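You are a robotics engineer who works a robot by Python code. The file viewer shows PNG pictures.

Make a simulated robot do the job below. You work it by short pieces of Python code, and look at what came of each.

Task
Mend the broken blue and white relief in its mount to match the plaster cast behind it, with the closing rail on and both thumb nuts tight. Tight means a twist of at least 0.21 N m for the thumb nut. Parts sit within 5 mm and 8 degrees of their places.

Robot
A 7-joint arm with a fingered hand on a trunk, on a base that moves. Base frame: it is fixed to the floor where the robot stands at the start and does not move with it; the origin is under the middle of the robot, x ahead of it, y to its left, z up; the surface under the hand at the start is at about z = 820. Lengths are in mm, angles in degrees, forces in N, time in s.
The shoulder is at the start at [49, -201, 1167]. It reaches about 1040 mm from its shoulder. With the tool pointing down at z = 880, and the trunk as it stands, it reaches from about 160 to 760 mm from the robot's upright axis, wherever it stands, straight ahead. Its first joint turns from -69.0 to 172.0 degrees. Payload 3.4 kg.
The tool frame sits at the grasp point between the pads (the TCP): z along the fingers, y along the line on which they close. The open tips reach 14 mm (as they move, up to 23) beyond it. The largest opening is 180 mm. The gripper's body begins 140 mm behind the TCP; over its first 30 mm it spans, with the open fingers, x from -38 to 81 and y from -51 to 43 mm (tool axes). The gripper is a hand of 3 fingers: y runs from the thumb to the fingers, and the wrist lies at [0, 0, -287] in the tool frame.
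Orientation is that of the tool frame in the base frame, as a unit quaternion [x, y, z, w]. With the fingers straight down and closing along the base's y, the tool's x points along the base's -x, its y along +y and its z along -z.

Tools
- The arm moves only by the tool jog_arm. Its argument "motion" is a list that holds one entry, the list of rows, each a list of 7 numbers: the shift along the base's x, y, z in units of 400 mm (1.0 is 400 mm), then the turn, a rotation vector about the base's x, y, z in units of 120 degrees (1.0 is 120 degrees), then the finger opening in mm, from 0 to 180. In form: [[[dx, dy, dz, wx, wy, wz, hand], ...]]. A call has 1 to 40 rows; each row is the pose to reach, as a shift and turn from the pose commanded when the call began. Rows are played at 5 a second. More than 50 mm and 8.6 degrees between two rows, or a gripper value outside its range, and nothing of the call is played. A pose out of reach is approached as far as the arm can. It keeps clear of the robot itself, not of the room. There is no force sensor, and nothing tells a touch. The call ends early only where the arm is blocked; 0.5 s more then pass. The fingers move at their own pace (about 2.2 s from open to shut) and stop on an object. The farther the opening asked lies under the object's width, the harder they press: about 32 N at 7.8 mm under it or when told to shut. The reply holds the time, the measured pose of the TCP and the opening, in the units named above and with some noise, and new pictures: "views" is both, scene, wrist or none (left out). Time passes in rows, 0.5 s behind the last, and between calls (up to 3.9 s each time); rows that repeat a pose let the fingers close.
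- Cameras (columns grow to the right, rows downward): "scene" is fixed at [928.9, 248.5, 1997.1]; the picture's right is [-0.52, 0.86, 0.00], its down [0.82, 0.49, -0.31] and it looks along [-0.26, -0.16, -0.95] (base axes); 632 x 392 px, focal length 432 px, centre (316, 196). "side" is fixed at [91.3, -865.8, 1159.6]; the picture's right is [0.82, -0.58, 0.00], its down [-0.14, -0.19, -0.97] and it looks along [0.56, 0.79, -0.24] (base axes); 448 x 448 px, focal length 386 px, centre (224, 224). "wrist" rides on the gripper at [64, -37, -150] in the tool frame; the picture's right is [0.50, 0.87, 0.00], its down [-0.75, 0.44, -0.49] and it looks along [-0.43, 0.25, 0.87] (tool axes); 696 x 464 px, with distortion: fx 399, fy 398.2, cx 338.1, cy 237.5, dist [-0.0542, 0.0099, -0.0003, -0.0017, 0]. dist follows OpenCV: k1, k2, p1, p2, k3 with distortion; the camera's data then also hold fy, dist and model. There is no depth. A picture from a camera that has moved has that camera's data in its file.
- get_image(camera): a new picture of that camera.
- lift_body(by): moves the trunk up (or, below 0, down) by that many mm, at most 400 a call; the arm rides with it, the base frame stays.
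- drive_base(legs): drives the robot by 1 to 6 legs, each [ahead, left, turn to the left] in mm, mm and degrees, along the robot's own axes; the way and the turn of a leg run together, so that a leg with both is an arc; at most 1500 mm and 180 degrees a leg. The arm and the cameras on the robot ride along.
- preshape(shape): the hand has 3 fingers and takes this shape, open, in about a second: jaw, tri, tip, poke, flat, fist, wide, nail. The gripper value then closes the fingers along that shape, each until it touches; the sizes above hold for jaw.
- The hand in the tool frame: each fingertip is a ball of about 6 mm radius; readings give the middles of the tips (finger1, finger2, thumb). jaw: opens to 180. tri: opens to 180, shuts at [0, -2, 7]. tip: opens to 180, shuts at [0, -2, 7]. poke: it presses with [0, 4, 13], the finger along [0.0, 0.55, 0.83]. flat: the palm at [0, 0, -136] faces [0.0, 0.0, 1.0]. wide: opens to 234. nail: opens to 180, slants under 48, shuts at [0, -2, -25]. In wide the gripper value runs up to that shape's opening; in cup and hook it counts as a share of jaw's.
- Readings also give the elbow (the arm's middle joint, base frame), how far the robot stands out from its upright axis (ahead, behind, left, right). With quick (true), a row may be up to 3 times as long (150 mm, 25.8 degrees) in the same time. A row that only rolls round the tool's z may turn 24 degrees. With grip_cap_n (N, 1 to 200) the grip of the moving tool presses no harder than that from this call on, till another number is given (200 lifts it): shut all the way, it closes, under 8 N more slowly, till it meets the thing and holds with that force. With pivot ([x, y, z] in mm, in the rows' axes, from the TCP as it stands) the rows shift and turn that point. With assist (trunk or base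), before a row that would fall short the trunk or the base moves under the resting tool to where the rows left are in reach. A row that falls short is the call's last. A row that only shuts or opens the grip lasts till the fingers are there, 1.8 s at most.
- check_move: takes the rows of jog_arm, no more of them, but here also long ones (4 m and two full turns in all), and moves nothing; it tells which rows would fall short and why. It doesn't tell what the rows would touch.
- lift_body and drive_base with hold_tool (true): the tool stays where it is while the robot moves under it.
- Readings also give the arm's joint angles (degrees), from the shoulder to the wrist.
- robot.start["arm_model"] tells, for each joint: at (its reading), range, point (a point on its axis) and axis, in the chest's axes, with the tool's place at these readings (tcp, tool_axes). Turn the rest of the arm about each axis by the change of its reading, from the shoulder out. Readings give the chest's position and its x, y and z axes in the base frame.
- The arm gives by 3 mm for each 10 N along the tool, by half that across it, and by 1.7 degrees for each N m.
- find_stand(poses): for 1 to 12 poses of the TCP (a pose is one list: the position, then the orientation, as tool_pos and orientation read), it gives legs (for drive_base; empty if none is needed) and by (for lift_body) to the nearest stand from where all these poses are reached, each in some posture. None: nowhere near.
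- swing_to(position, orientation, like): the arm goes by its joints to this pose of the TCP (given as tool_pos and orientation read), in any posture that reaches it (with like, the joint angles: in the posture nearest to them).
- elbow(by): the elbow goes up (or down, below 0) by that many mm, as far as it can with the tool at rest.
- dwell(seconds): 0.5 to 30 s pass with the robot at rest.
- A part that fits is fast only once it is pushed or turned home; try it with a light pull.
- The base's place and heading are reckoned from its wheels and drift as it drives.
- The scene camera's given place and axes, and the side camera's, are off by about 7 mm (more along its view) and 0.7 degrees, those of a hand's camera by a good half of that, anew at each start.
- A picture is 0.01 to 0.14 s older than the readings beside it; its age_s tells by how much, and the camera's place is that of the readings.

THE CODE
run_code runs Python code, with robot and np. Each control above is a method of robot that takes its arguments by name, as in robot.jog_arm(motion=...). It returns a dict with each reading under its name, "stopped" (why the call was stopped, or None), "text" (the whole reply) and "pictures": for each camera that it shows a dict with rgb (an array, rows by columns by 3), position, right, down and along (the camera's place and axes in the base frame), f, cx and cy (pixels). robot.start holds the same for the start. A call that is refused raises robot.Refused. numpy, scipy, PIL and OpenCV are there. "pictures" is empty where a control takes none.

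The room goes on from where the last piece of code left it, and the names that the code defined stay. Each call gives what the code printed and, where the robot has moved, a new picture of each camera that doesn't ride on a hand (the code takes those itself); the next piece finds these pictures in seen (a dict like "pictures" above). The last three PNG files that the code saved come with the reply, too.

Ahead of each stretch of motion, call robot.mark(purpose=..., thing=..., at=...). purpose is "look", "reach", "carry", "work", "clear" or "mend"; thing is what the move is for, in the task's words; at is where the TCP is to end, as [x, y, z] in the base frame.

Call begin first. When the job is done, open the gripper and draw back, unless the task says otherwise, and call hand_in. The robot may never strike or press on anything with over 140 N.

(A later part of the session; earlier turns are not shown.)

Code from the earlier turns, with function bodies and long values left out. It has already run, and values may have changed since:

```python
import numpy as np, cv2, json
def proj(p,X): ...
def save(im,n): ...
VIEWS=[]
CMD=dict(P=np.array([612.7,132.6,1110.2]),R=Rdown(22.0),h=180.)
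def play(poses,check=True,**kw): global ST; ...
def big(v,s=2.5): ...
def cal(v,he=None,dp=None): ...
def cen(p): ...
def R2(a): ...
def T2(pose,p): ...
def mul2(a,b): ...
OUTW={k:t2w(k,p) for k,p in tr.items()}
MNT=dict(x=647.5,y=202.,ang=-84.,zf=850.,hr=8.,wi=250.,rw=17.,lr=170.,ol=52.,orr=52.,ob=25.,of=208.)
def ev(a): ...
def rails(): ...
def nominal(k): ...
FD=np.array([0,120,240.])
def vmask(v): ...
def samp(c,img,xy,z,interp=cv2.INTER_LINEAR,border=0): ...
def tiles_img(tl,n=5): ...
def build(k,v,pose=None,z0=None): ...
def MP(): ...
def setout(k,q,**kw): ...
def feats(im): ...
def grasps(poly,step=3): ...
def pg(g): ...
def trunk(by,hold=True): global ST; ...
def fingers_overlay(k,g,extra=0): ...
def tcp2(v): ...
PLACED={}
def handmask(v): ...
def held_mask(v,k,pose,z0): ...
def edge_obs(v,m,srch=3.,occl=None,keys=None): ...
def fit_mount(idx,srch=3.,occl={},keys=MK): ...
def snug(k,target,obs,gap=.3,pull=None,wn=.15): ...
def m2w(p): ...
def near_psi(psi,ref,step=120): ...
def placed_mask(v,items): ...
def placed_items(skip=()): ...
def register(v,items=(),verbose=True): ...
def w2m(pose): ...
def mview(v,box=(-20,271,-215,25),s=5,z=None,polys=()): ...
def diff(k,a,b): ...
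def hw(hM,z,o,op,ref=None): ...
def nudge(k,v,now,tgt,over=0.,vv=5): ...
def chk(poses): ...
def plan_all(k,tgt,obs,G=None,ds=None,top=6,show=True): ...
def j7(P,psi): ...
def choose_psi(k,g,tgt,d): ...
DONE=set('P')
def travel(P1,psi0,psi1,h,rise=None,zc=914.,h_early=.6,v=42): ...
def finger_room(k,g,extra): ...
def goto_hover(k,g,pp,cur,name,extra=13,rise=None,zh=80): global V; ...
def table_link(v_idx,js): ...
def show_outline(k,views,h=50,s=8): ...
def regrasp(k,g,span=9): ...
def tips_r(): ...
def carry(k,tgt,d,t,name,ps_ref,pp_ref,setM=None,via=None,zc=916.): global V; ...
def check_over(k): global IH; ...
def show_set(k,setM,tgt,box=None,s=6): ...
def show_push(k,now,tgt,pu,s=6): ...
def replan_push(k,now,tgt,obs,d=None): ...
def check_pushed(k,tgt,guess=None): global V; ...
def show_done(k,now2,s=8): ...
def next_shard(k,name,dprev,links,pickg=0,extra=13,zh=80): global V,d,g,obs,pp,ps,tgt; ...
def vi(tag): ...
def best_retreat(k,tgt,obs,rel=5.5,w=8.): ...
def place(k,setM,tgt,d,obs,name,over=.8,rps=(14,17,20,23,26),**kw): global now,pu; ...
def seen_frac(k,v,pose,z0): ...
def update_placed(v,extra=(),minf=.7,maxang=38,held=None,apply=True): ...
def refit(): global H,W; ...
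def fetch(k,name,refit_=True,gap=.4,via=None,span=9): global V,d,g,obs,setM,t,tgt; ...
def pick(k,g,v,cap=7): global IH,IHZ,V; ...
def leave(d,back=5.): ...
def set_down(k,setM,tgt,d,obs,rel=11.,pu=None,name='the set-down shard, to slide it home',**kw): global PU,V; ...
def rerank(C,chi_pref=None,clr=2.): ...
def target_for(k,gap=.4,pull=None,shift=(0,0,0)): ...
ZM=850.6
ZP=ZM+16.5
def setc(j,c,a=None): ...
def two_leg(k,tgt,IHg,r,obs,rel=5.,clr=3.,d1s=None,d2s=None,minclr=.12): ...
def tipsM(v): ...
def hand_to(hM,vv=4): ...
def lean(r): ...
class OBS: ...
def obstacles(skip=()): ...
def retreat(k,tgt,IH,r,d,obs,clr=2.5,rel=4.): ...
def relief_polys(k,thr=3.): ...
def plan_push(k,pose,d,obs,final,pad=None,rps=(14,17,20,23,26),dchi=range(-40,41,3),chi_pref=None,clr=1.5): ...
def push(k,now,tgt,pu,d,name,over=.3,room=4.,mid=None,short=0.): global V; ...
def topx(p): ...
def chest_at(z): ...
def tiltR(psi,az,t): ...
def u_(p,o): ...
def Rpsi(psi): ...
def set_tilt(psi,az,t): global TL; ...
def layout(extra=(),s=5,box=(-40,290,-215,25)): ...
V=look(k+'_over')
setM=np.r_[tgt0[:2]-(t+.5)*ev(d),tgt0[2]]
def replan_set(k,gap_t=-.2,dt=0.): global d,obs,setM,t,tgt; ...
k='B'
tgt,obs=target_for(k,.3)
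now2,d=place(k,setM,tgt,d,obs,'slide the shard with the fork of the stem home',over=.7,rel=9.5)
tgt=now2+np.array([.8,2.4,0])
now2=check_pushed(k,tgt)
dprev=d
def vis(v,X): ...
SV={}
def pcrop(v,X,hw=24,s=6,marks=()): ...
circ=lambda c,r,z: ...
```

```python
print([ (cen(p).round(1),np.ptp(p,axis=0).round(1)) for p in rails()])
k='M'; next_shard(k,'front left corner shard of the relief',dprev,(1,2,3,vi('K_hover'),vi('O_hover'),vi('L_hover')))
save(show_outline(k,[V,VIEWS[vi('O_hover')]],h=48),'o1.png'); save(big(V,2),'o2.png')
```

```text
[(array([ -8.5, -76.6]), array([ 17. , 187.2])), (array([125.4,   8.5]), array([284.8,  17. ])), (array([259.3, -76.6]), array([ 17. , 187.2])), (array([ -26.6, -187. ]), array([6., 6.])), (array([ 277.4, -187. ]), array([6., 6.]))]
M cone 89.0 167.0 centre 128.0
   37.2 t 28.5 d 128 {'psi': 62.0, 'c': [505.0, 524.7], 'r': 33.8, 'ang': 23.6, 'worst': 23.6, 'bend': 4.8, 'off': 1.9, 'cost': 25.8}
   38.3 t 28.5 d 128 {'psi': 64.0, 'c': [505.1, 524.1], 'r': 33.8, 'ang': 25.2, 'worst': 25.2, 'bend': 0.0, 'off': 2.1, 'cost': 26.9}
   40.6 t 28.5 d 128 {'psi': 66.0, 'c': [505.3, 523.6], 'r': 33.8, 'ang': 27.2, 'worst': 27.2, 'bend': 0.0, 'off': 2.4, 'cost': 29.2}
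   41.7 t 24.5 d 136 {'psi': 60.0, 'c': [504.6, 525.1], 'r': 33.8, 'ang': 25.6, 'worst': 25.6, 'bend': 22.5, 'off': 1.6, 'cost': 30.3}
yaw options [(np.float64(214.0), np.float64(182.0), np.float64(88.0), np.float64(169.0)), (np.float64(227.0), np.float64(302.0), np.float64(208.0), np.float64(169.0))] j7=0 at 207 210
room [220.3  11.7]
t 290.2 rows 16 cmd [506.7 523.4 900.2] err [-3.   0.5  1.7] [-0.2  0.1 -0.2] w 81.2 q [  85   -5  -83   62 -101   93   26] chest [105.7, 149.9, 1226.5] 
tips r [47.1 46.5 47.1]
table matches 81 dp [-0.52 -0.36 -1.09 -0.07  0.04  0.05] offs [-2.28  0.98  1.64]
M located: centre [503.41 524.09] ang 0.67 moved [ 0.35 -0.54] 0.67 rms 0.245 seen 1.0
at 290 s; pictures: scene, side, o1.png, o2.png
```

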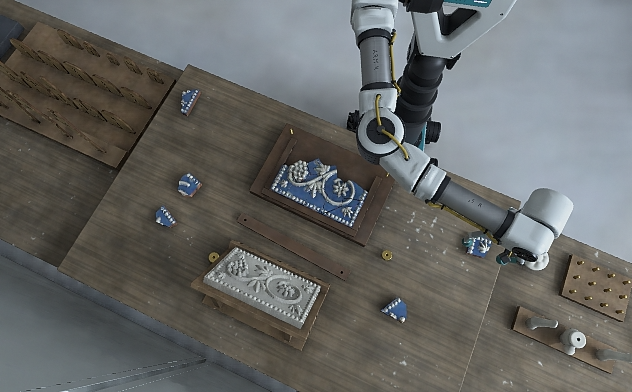

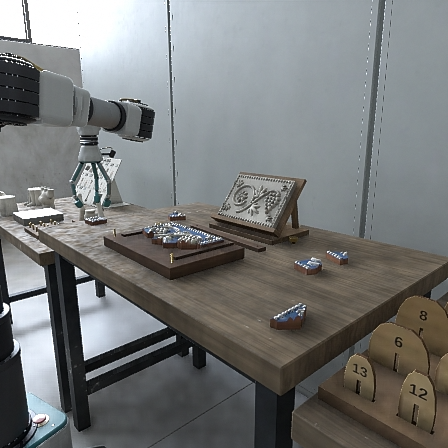

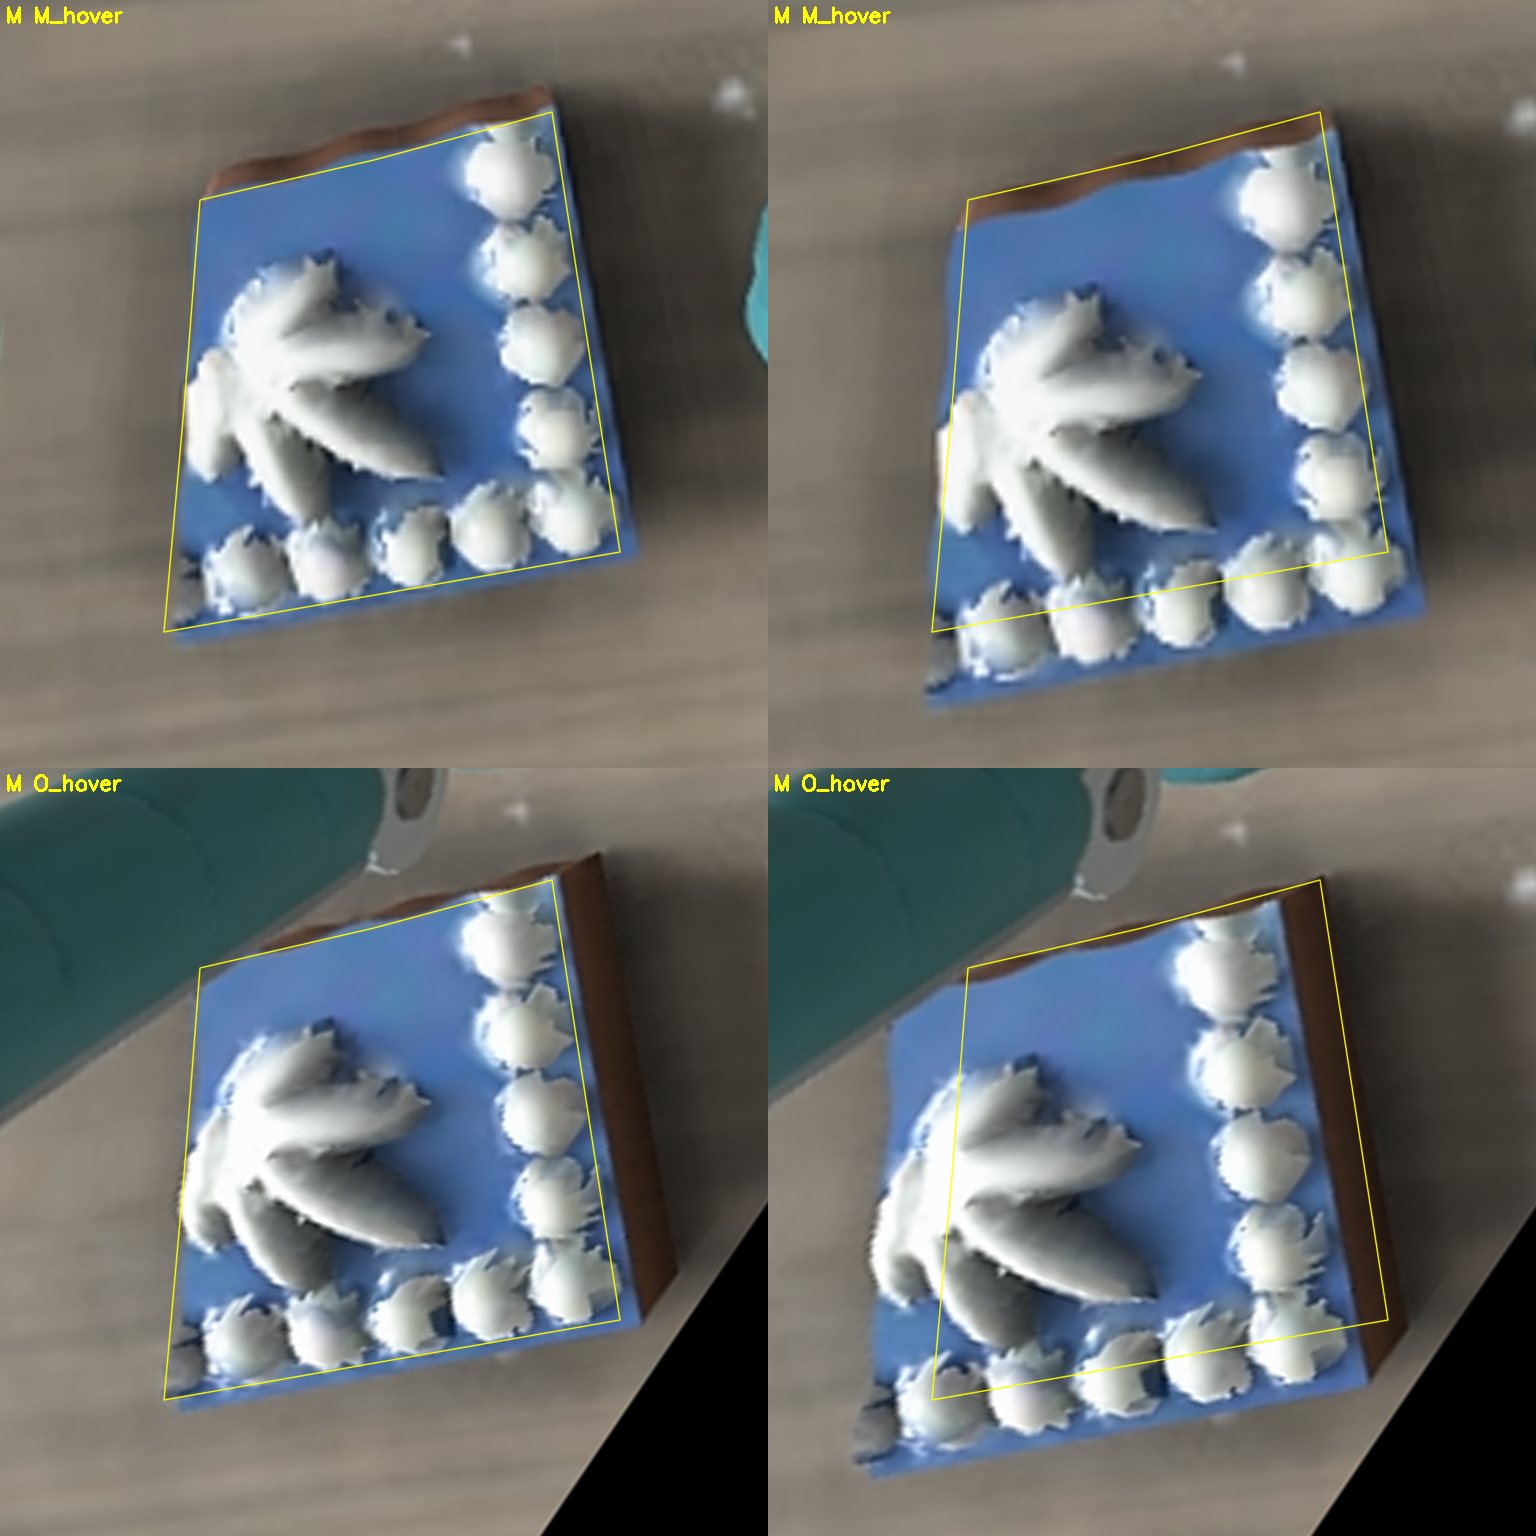

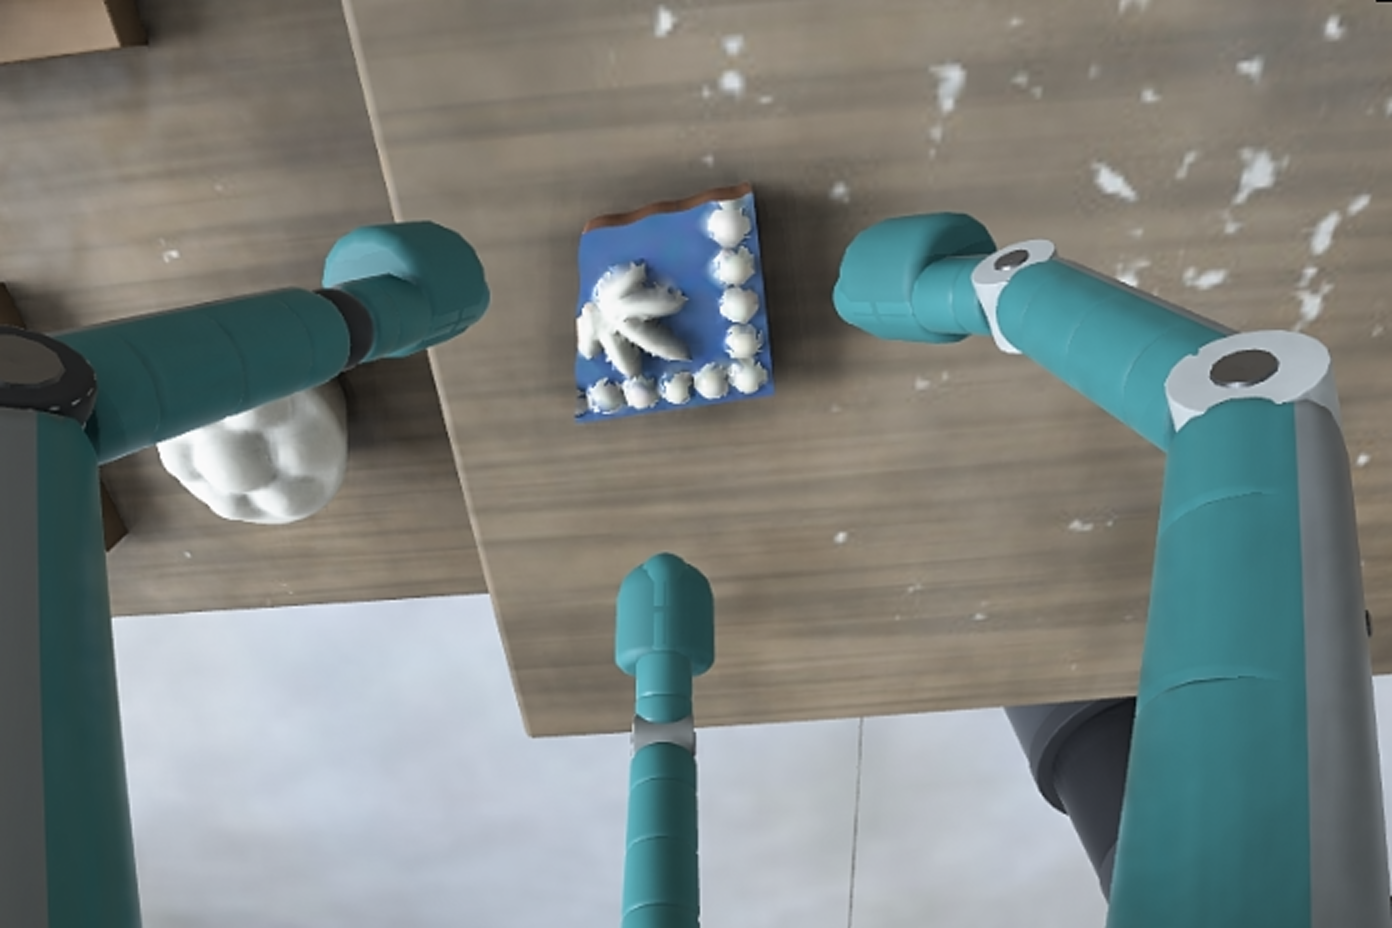

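```python
setout('M',[(556,105),(520,118),(490,120),(450,132),(410,146),(360,155),(330,165),(290,180),(250,186),(200,200),(193,240),(191,290),(195,340),(190,400),(185,470),(178,520),(172,590),(172,647),(640,555)],h=48)
fetch(k,'front left corner shard of the relief',gap=.2)
```

```text
W,H 249.03957467975172 169.7186327750889 median abs 0.20335510911485244 rms 0.48138711112693866 mean 0.00858688260379877
target vs nominal [ 0.13 -0.95  1.1 ]
grasp {'psi': 64.0, 'c': [504.5, 523.5], 'r': 34.7, 'ang': 23.7, 'worst': 25.4, 'bend': 9.3, 'off': 1.9, 'cost': 27.4}
room [219.4  11.1]
t 292.9 rows 8 cmd [506.4 522.3 836.8] err [-2.6  2.2  0.8] [ 0.1 -0.  -0.1] w 54.5 q [  80   -5  -86   61 -104   88   23] chest [105.9, 149.7, 1226.4] 
tips [[27.9, 16.8, 7.1], [-28.1, 15.6, 7.1], [0.2, -32.1, 6.8]] expected w 57.3
M located: centre [503.99 525.41] ang 0.06 moved [1.36 1.79] 0.06 rms 0.138 seen 0.91
grip height 16.2 tcp-plan [0.2 1.3]
cone 90.0 167.0 [(112, np.float64(38.0)), (118, np.float64(36.5)), (123, np.float64(32.5)), (129, np.float64(28.5)), (135, np.float64(25.5)), (140, np.float64(23.5)), (146, np.float64(21.5))]
t 297.2 rows 19 cmd [491.2 138.2 905.5] err [-2.8  0.8 -0.3] [0.  0.2 0.2] w 54.5 q [ 76  54 -75 125 -98  97 122] chest [105.9, 145.9, 1226.2] 
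reg n 37 ['Lout', 'OF', 'OL'] med 0.08 dp [ 0.33  0.58  0.02 -0.   -0.01  0.05] offs [-2.09  1.68  0.91] -0.06
M located: centre [490.49 139.7 ] ang 264.95 moved [ 0.78 -0.89] -0.41 rms 0.122 seen 0.92
placed moved {'N': [-0.88, 2.16, 2.56], 'R': [1.13, 1.56, -1.94]}
at 297 s; pictures: scene, side, o2.png, o1.png
```

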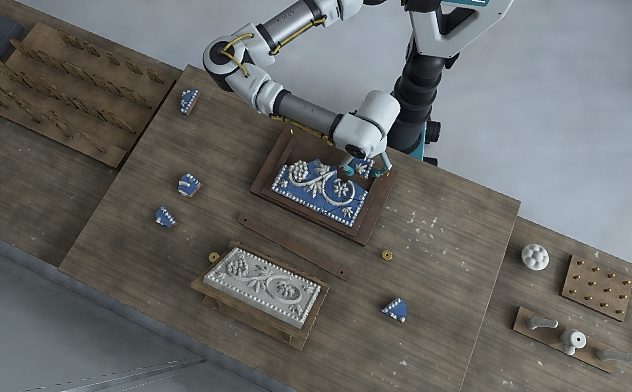

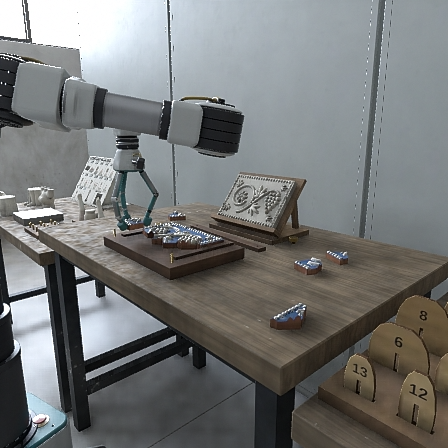

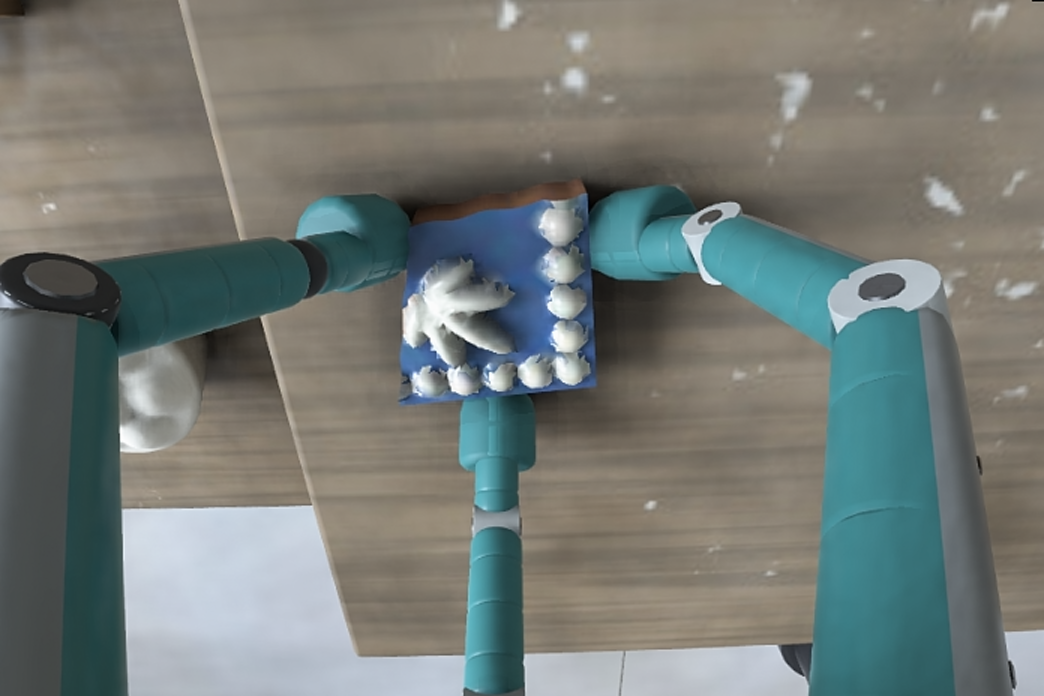

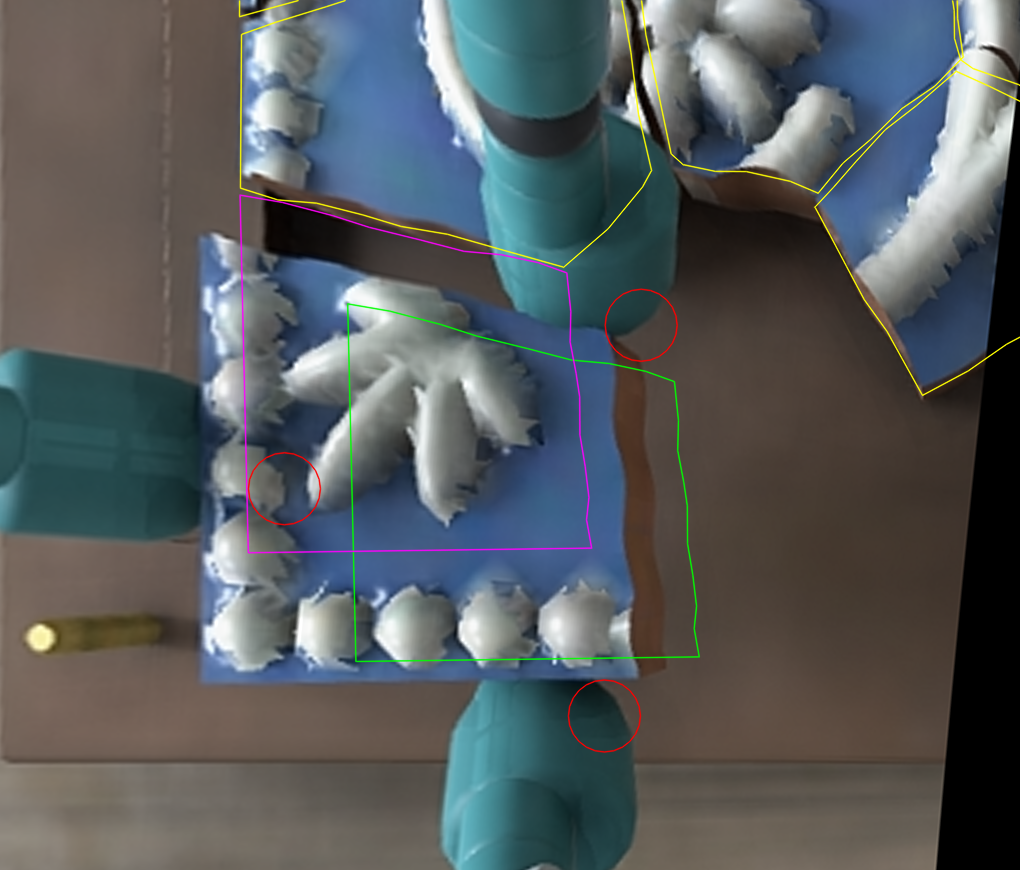

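```python
replan_set(k,-.3,dt=1.)
now2,d=place(k,setM,tgt,d,obs,'slide the front left corner shard home',over=1.,rel=9.)
update_placed(V,extra=[(k,mul2(MP(),now2),ZM)])
```

```text
cone 90.0 167.0 [(112, np.float64(37.5)), (118, np.float64(37.0)), (123, np.float64(35.0)), (129, np.float64(30.5)), (135, np.float64(27.5)), (140, np.float64(25.0)), (146, np.float64(23.5))]
target vs nominal [-0.19 -0.53  1.01] slide [-20.46  20.84  -0.07] 134
push {'hc': [75.4, -191.7], 'chi': 133.5, 'rp': 26, 'worst': 5.2, 'inc': 45.6, 'bend': 0, 'lat': [16.8, -20.1], 'cl': 12.100000381469727, 'lean': 0.1, 'cost': -9.7}
t 299.4 rows 7 cmd [488.7 136.3 865.5] err [-2.9  0.9  0.8] [-0.   0.3  0. ] w 62.8 q [  72   54  -77  125 -103   93  121] chest [105.8, 146.0, 1226.2] 
t 301.5 rows 8 cmd [462.9 101.7 903.7] err [-3.3  1.8  1.1] [-0.  -0.   0.1] w 40.7 q [ 74  60 -75 132 -98  95 104] chest [106.0, 144.5, 1228.7] 
tips r [26.8 26.1 25.7]
reg n 39 ['Lend', 'Lin', 'Lout', 'OF', 'OL'] med 0.12 dp [ 0.95 -0.18  0.02  0.   -0.02 -0.05] offs [-2.63  2.12  2.21] -0.06
M located: centre [486.54 137.65] ang -93.33 moved [-1.49 -0.17] 1.28 rms 0.165 seen 0.7
vs plan [ 0.03 -1.49  1.28] seen 0.71
to go [-20.49  22.33  -1.35]
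d 132.5 {'hc': [75.8, -192.6], 'chi': 134.5, 'rp': 26, 'worst': 7.3, 'inc': 49.5, 'bend': 0, 'lat': [15.7, -21.3], 'cl': 12.100000381469727, 'lean': 0.0, 'cost': -8.8}
start back 133 7.0 room 4.3
t 304.0 rows 10 cmd [486.8 129.1 864.9] err [-2.7  0.3  0.3] [-0.2  0.   0. ] w 40.9 q [  73   55  -79  126 -103   93  103] chest [105.5, 145.2, 1226.0] 
reg n 33 ['Lout', 'OF', 'OL'] med 0.26 dp [ 0.65  0.71 -0.89 -0.14 -0.04  0.05] offs [-3.13  2.46 -0.03] 0.0
M located: centre [506.89 160.9 ] ang -94.0 moved [-0.03  0.82] 0.67 rms 0.143 seen 0.82
to go [ 0.82 -0.04 -0.67] gap -1.43 tips r [26.8 26.8 25.7]
placed moved {'R': [-1.67, -1.26, -0.06]}
at 304 s; pictures: scene, side, o2.png, o1.png
```

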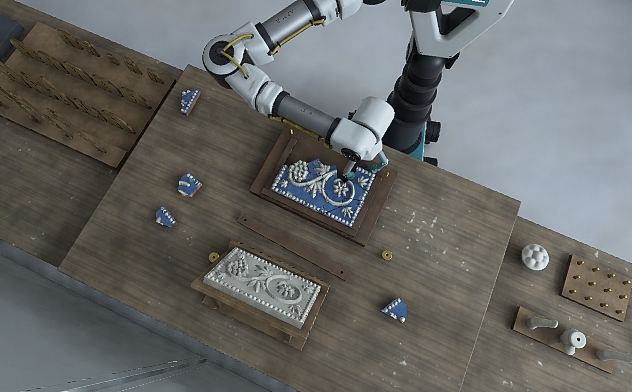

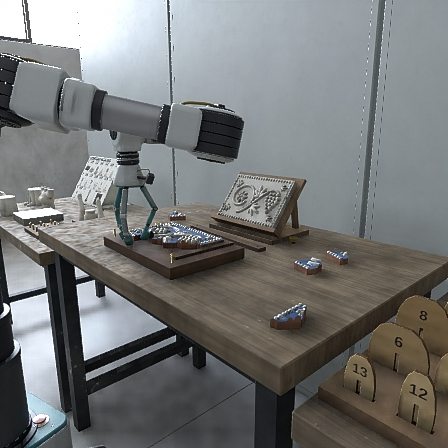

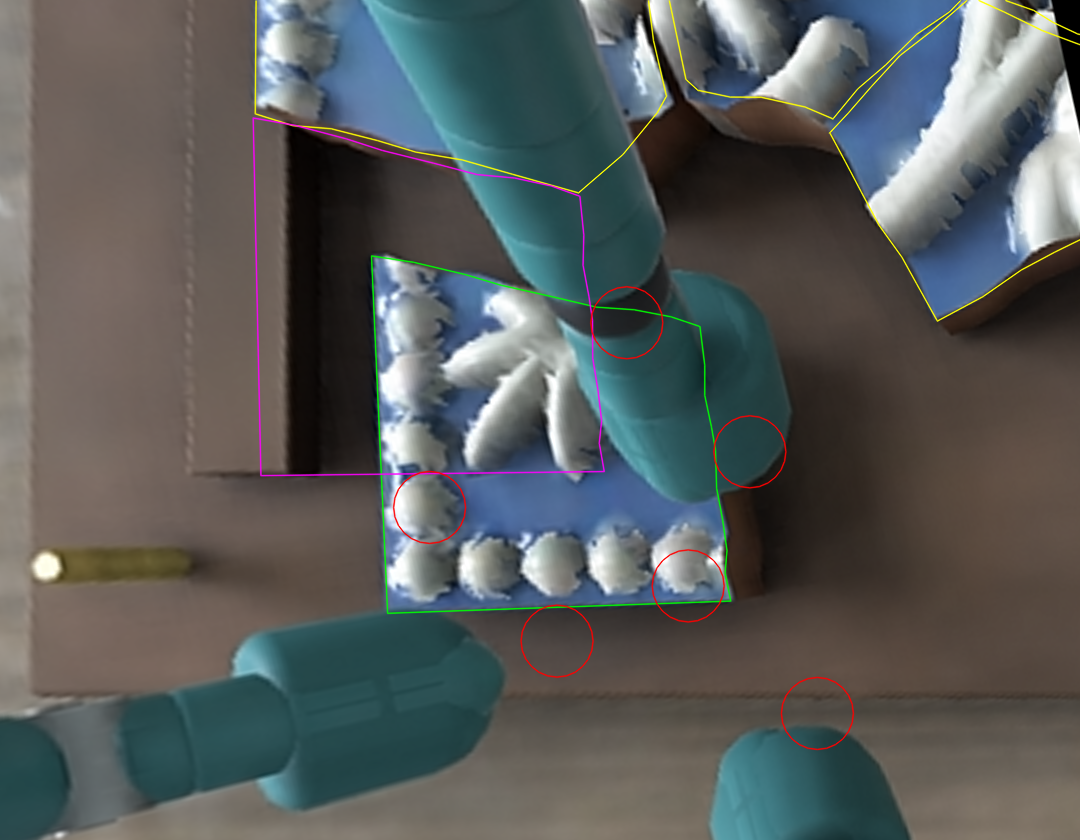

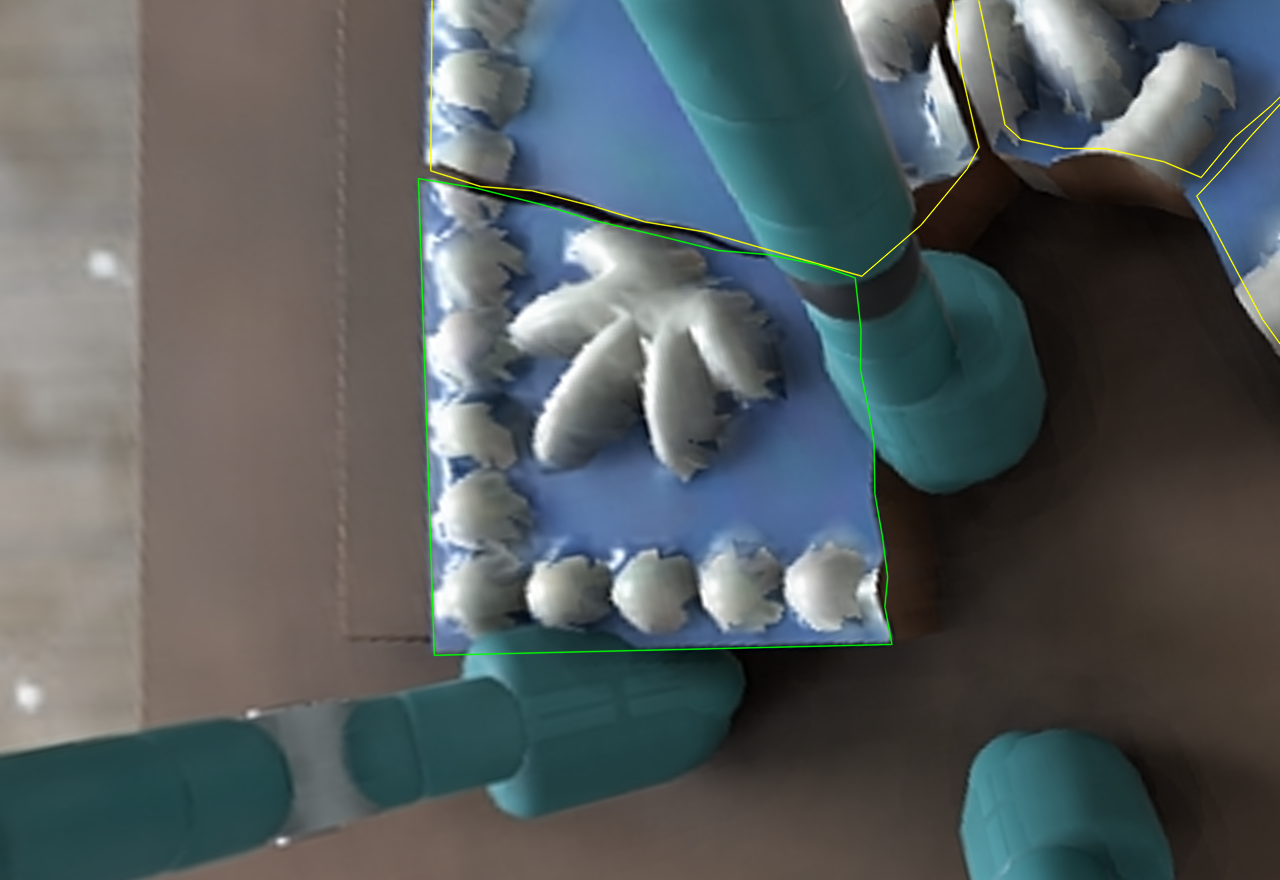

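```python
p=T2(now2,OUTW['M']); print(p[np.argsort(p[:,1])[:3]].round(1), diff('M',now2,nominal('M')))
hL=np.array([761.2,237.0]); hR=np.array([774.4,-67.1]); ru=(hR-hL)/np.linalg.norm(hR-hL); rv=np.array([-ru[1],ru[0]]); print(ru,rv,np.linalg.norm(hR-hL))
def rview(v,z,u0,u1,hv=26,s=6):
    U,Vv=np.meshgrid(u0+(np.arange(int((u1-u0)*s))+.5)/s,hv-(np.arange(2*hv*s)+.5)/s); Gw=hL+U[...,None]*ru+Vv[...,None]*rv
    im=samp(cal(v),v['rgb'],Gw,z,cv2.INTER_CUBIC).clip(0,255).astype(np.uint8).copy()
    im=(255*(im/255.)**.7).astype(np.uint8)
    for b in(-15,15): cv2.line(im,(0,int((hv-b)*s)),(25,int((hv-b)*s)),(255,255,0),1); cv2.line(im,(im.shape[1]-25,int((hv-b)*s)),(im.shape[1],int((hv-b)*s)),(255,255,0),1)
    for u in(0,304.4): cv2.circle(im,(int((u-u0)*s),hv*s),int(3.5*s),(255,0,0),1)
    cv2.putText(im,v.get('tag',''),(3,14),0,.5,(255,255,0),1); return im
for nm,h_,u0,f in(('L',hL,-30,'o1.png'),('R',hR,304.4-45,'o2.png')):
    L_=[(np.linalg.norm(cal(v)['position']-np.r_[h_,833]),i) for i,v in enumerate(VIEWS) if 'st' in v and vis(v,np.r_[h_,833.4]) is not None]
    L_.sort(); print([(round(a),VIEWS[i]['tag']) for a,i in L_])
    save(tiles_img([rview(VIEWS[i],833.4,u0,u0+75) for a,i in L_[:9]],3),f)
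```

```text
[[   0.8 -171.8]
 [  58.  -170.4]
 [  57.1 -165.7]] [-1.01 -0.49  1.69]
[ 0.04336594 -0.99905926] [0.99905926 0.04336594] 304.38634989105543
[(283, 'R_grip'), (316, 'R_hover'), (360, 'left2'), (493, 'afterdrive'), (725, 'start')]
[(405, 'D_hover'), (409, 'N_over'), (432, 'N_set'), (496, 'afterdrive'), (581, 'start')]
at 304 s; pictures: o1.png, o2.png
```

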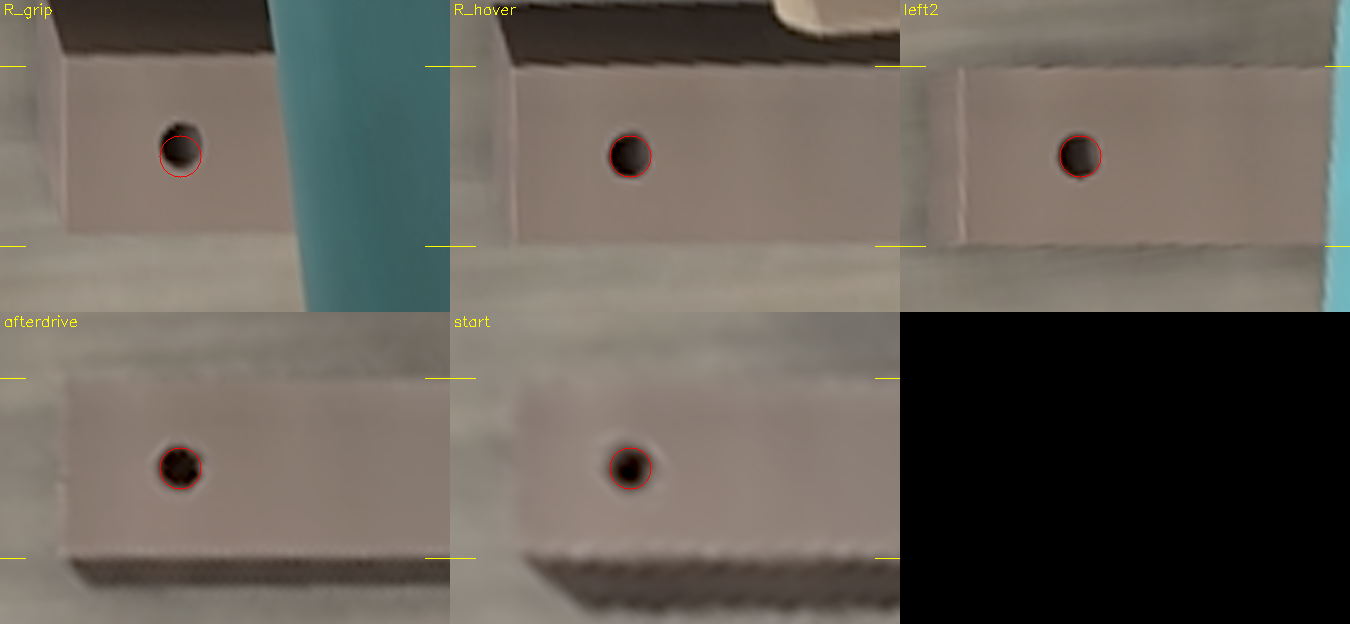

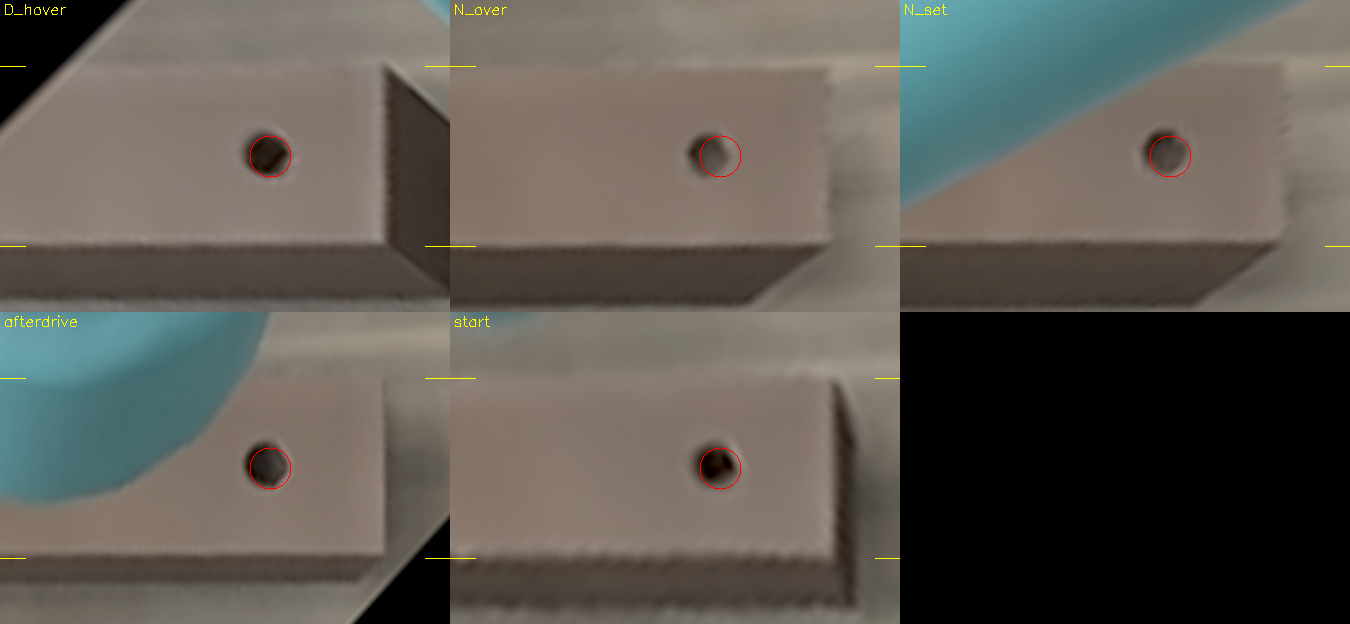

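```python
c0=cen(OUTW[k]); a_=now2[2]-1.; tgt=np.r_[T2(now2,c0)+[0,1.9]-R2(a_)@c0,a_]
robot.mark(purpose='work',thing='slide the front left corner shard home',at=[CMD['P'][0]+2,CMD['P'][1],ZP])
play(nudge(k,V,now2,tgt,over=.4,vv=4))
now2=check_pushed(k,tgt); save(show_done(k,now2),'o1.png'); print(diff(k,now2,nominal(k)))
p=T2(now2,OUTW['M']); print(p[np.argsort(p[:,1])[:2]].round(1))
```

```text
t 304.9 rows 2 cmd [488.6 129.7 864.9] err [-3.8  1.5  0.1] [-0.1  0.1 -0.1] w 40.1 q [  72   55  -79  126 -102   93  104] chest [105.5, 145.1, 1226.0] 
reg n 34 ['Lout', 'OF', 'OL'] med 0.28 dp [ 1.02  1.44 -0.47 -0.12 -0.04  0.05] offs [-3.66  3.43  0.17] 0.05
M located: centre [508.29 161.82] ang -95.21 moved [-0.49  0.75] -0.21 rms 0.141 seen 0.82
to go [0.79 0.41 0.21] gap -1.83 tips r [26.8 27.8 25.7]
[-1.81  1.    0.48]
[[  -0.6 -169.8]
 [  56.7 -169.6]]
at 305 s; pictures: scene, side, o1.png
```

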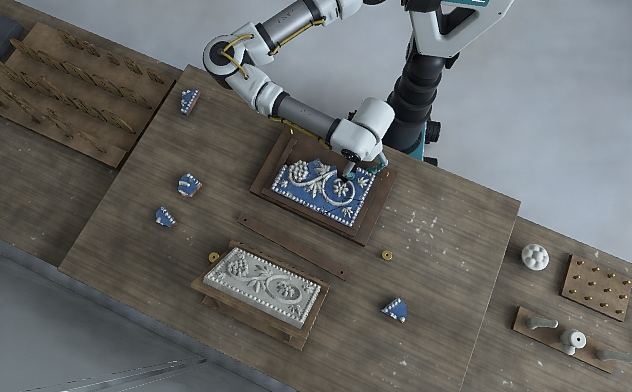

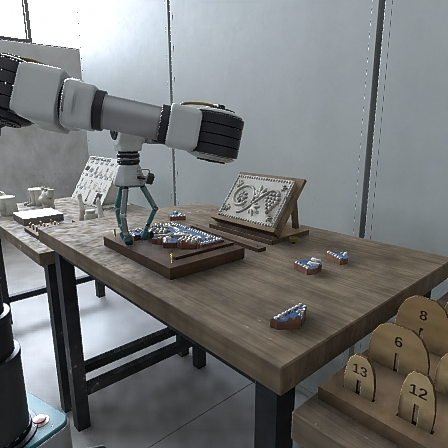

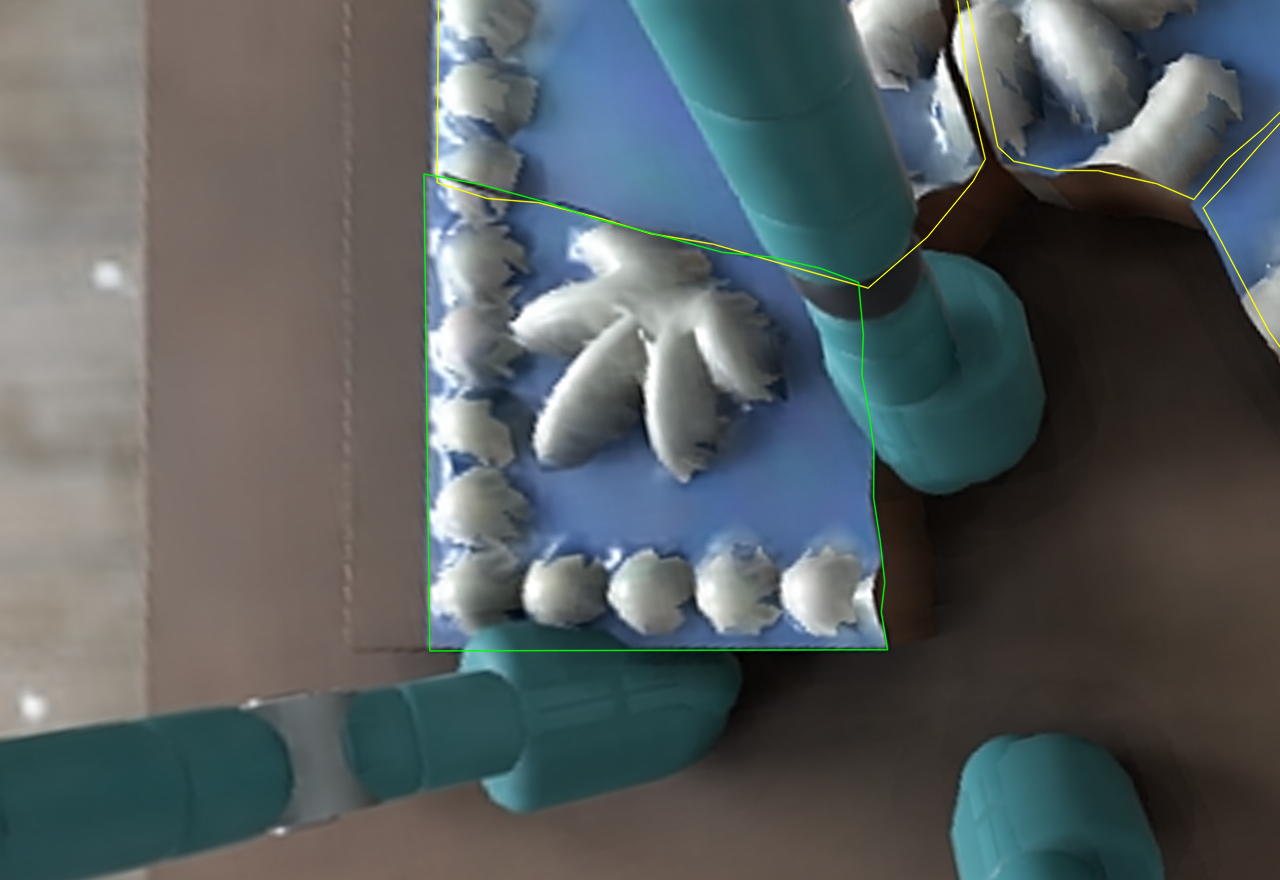

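```python
now2=now2+[.8,0,0]; PLACED[k]=now2; DONE.add(k); dprev=d
k='A'
save(show_outline(k,[VIEWS[vi('B_hover')],VIEWS[vi('F_hover')]],h=52,s=7),'o1.png')
```

```text
at 305 s; pictures: o1.png
```

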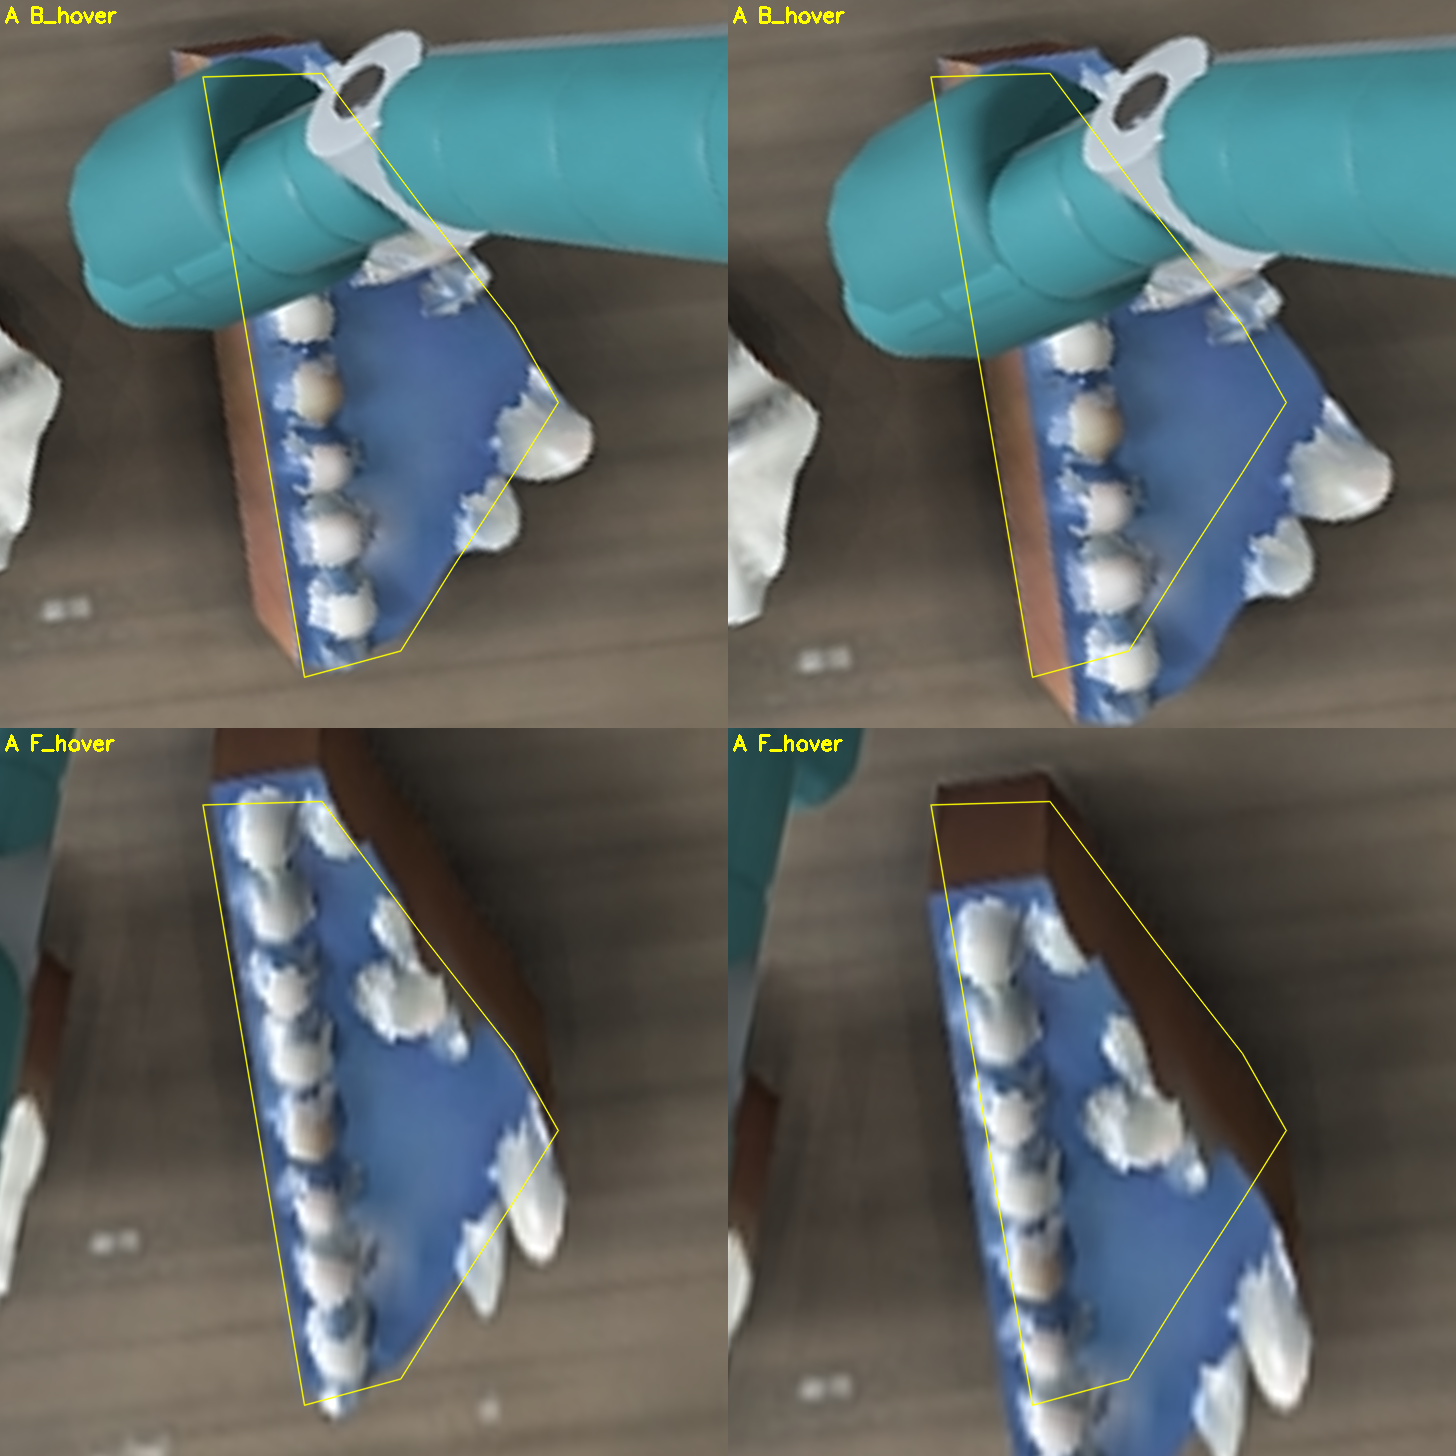

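```python
setout('A',[(209,57),(306,668),(350,655),(398,642),(425,612),(450,565),(480,520),(520,460),(556,402),(540,375),(510,320),(470,283),(440,240),(410,180),(370,115),(345,85),(321,41)],h=52,s=7)
build('A',VIEWS[vi('F_hover')]); refit()
tgt,obs=target_for(k,.3); print(diff(k,tgt,nominal(k))); res=plan_all(k,tgt,obs,top=6)
_,t,d,g=res[0]; setM=np.r_[tgt[:2]-t*ev(d),tgt[2]]
C_=plan_push(k,setM,d,obs,tgt,rps=(14,17,20,23,26,30,34),dchi=range(-60,61,3))
for c in C_[:5]: print(pg(c))
ex=[(T2(tgt,OUTW[k]),(255,0,255)),(T2(setM,OUTW[k]),(0,255,0))]
cir2=lambda c,r:np.array(c)+r*ev(np.arange(0,360,15.))
ex+=[(cir2(f,6),(255,0,0)) for f in T2(setM,g['c']+g['r']*ev(g['psi']+FD))]
pu=C_[0]; ex+=[(cir2(f,6),(0,200,255)) for f in pu['hc']+pu['rp']*ev(pu['chi']+np.array([60,-60,180.]))]
save(layout(ex,box=(-40,290,-235,25)),'o1.png'); print(choose_psi(k,g,tgt,d))
```

```text
W,H 248.6530196468663 169.80214553103716 median abs 0.18810461758831687 rms 0.4079105381546519 mean 0.006063693747568714
[0. 0. 0.]
A cone 48.0 91.0 centre 69.0
   57.5 t 44.0 d 65 {'psi': 92.0, 'c': [545.3, -429.1], 'r': 26.2, 'ang': 27.1, 'worst': 30.9, 'bend': 12.1, 'off': 9.4, 'cost': 38.3}
   58.0 t 45.5 d 65 {'psi': 90.0, 'c': [544.6, -429.1], 'r': 26.3, 'ang': 26.3, 'worst': 30.2, 'bend': 13.0, 'off': 10.0, 'cost': 38.2}
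   59.4 t 42.5 d 65 {'psi': 94.0, 'c': [546.0, -429.1], 'r': 26.3, 'ang': 29.1, 'worst': 35.0, 'bend': 11.1, 'off': 8.8, 'cost': 40.8}
   61.9 t 46.5 d 65 {'psi': 88.0, 'c': [543.9, -429.1], 'r': 26.3, 'ang': 29.4, 'worst': 33.7, 'bend': 12.3, 'off': 10.5, 'cost': 41.7}
   63.3 t 42.5 d 65 {'psi': 96.0, 'c': [546.7, -429.1], 'r': 26.3, 'ang': 33.9, 'worst': 39.4, 'bend': 8.9, 'off': 8.4, 'cost': 44.7}
   65.2 t 50.5 d 69 {'psi': 86.0, 'c': [543.4, -429.0], 'r': 26.6, 'ang': 33.5, 'worst': 36.0, 'bend': 9.8, 'off': 10.9, 'cost': 45.0}
{'hc': [196.1, -205.0], 'chi': 34.8, 'rp': 26, 'worst': 5.6, 'inc': 27.0, 'bend': 0, 'lat': [13.8, -22.5], 'cl': 7.699999809265137, 'lean': 1.7, 'cost': -13.6}
{'hc': [195.7, -204.8], 'chi': 34.8, 'rp': 26, 'worst': 5.8, 'inc': 26.2, 'bend': 0, 'lat': [14.3, -22.5], 'cl': 8.100000381469727, 'lean': 2.0, 'cost': -13.4}
{'hc': [195.1, -204.8], 'chi': 37.8, 'rp': 30, 'worst': 4.1, 'inc': 27.5, 'bend': 6.6, 'lat': [18.3, -25.6], 'cl': 5.0, 'lean': 2.1, 'cost': -11.4}
{'hc': [193.1, -203.2], 'chi': 37.8, 'rp': 34, 'worst': 5.9, 'inc': 45.4, 'bend': 0, 'lat': [21.2, -27.0], 'cl': 3.5, 'lean': 0.8, 'cost': -10.4}
{'hc': [190.6, -201.6], 'chi': 34.8, 'rp': 34, 'worst': 5.9, 'inc': 45.6, 'bend': 0, 'lat': [22.7, -24.3], 'cl': 2.799999952316284, 'lean': 0.9, 'cost': -9.0}
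yaw options [(np.float64(279.0), np.float64(92.0), np.float64(268.0), np.float64(107.0)), (np.float64(315.0), np.float64(-28.0), np.float64(148.0), np.float64(107.0))] j7=0 at 110 179
(np.float64(92.0), np.float64(268.2), np.float64(107.4))
at 305 s; pictures: o1.png
```

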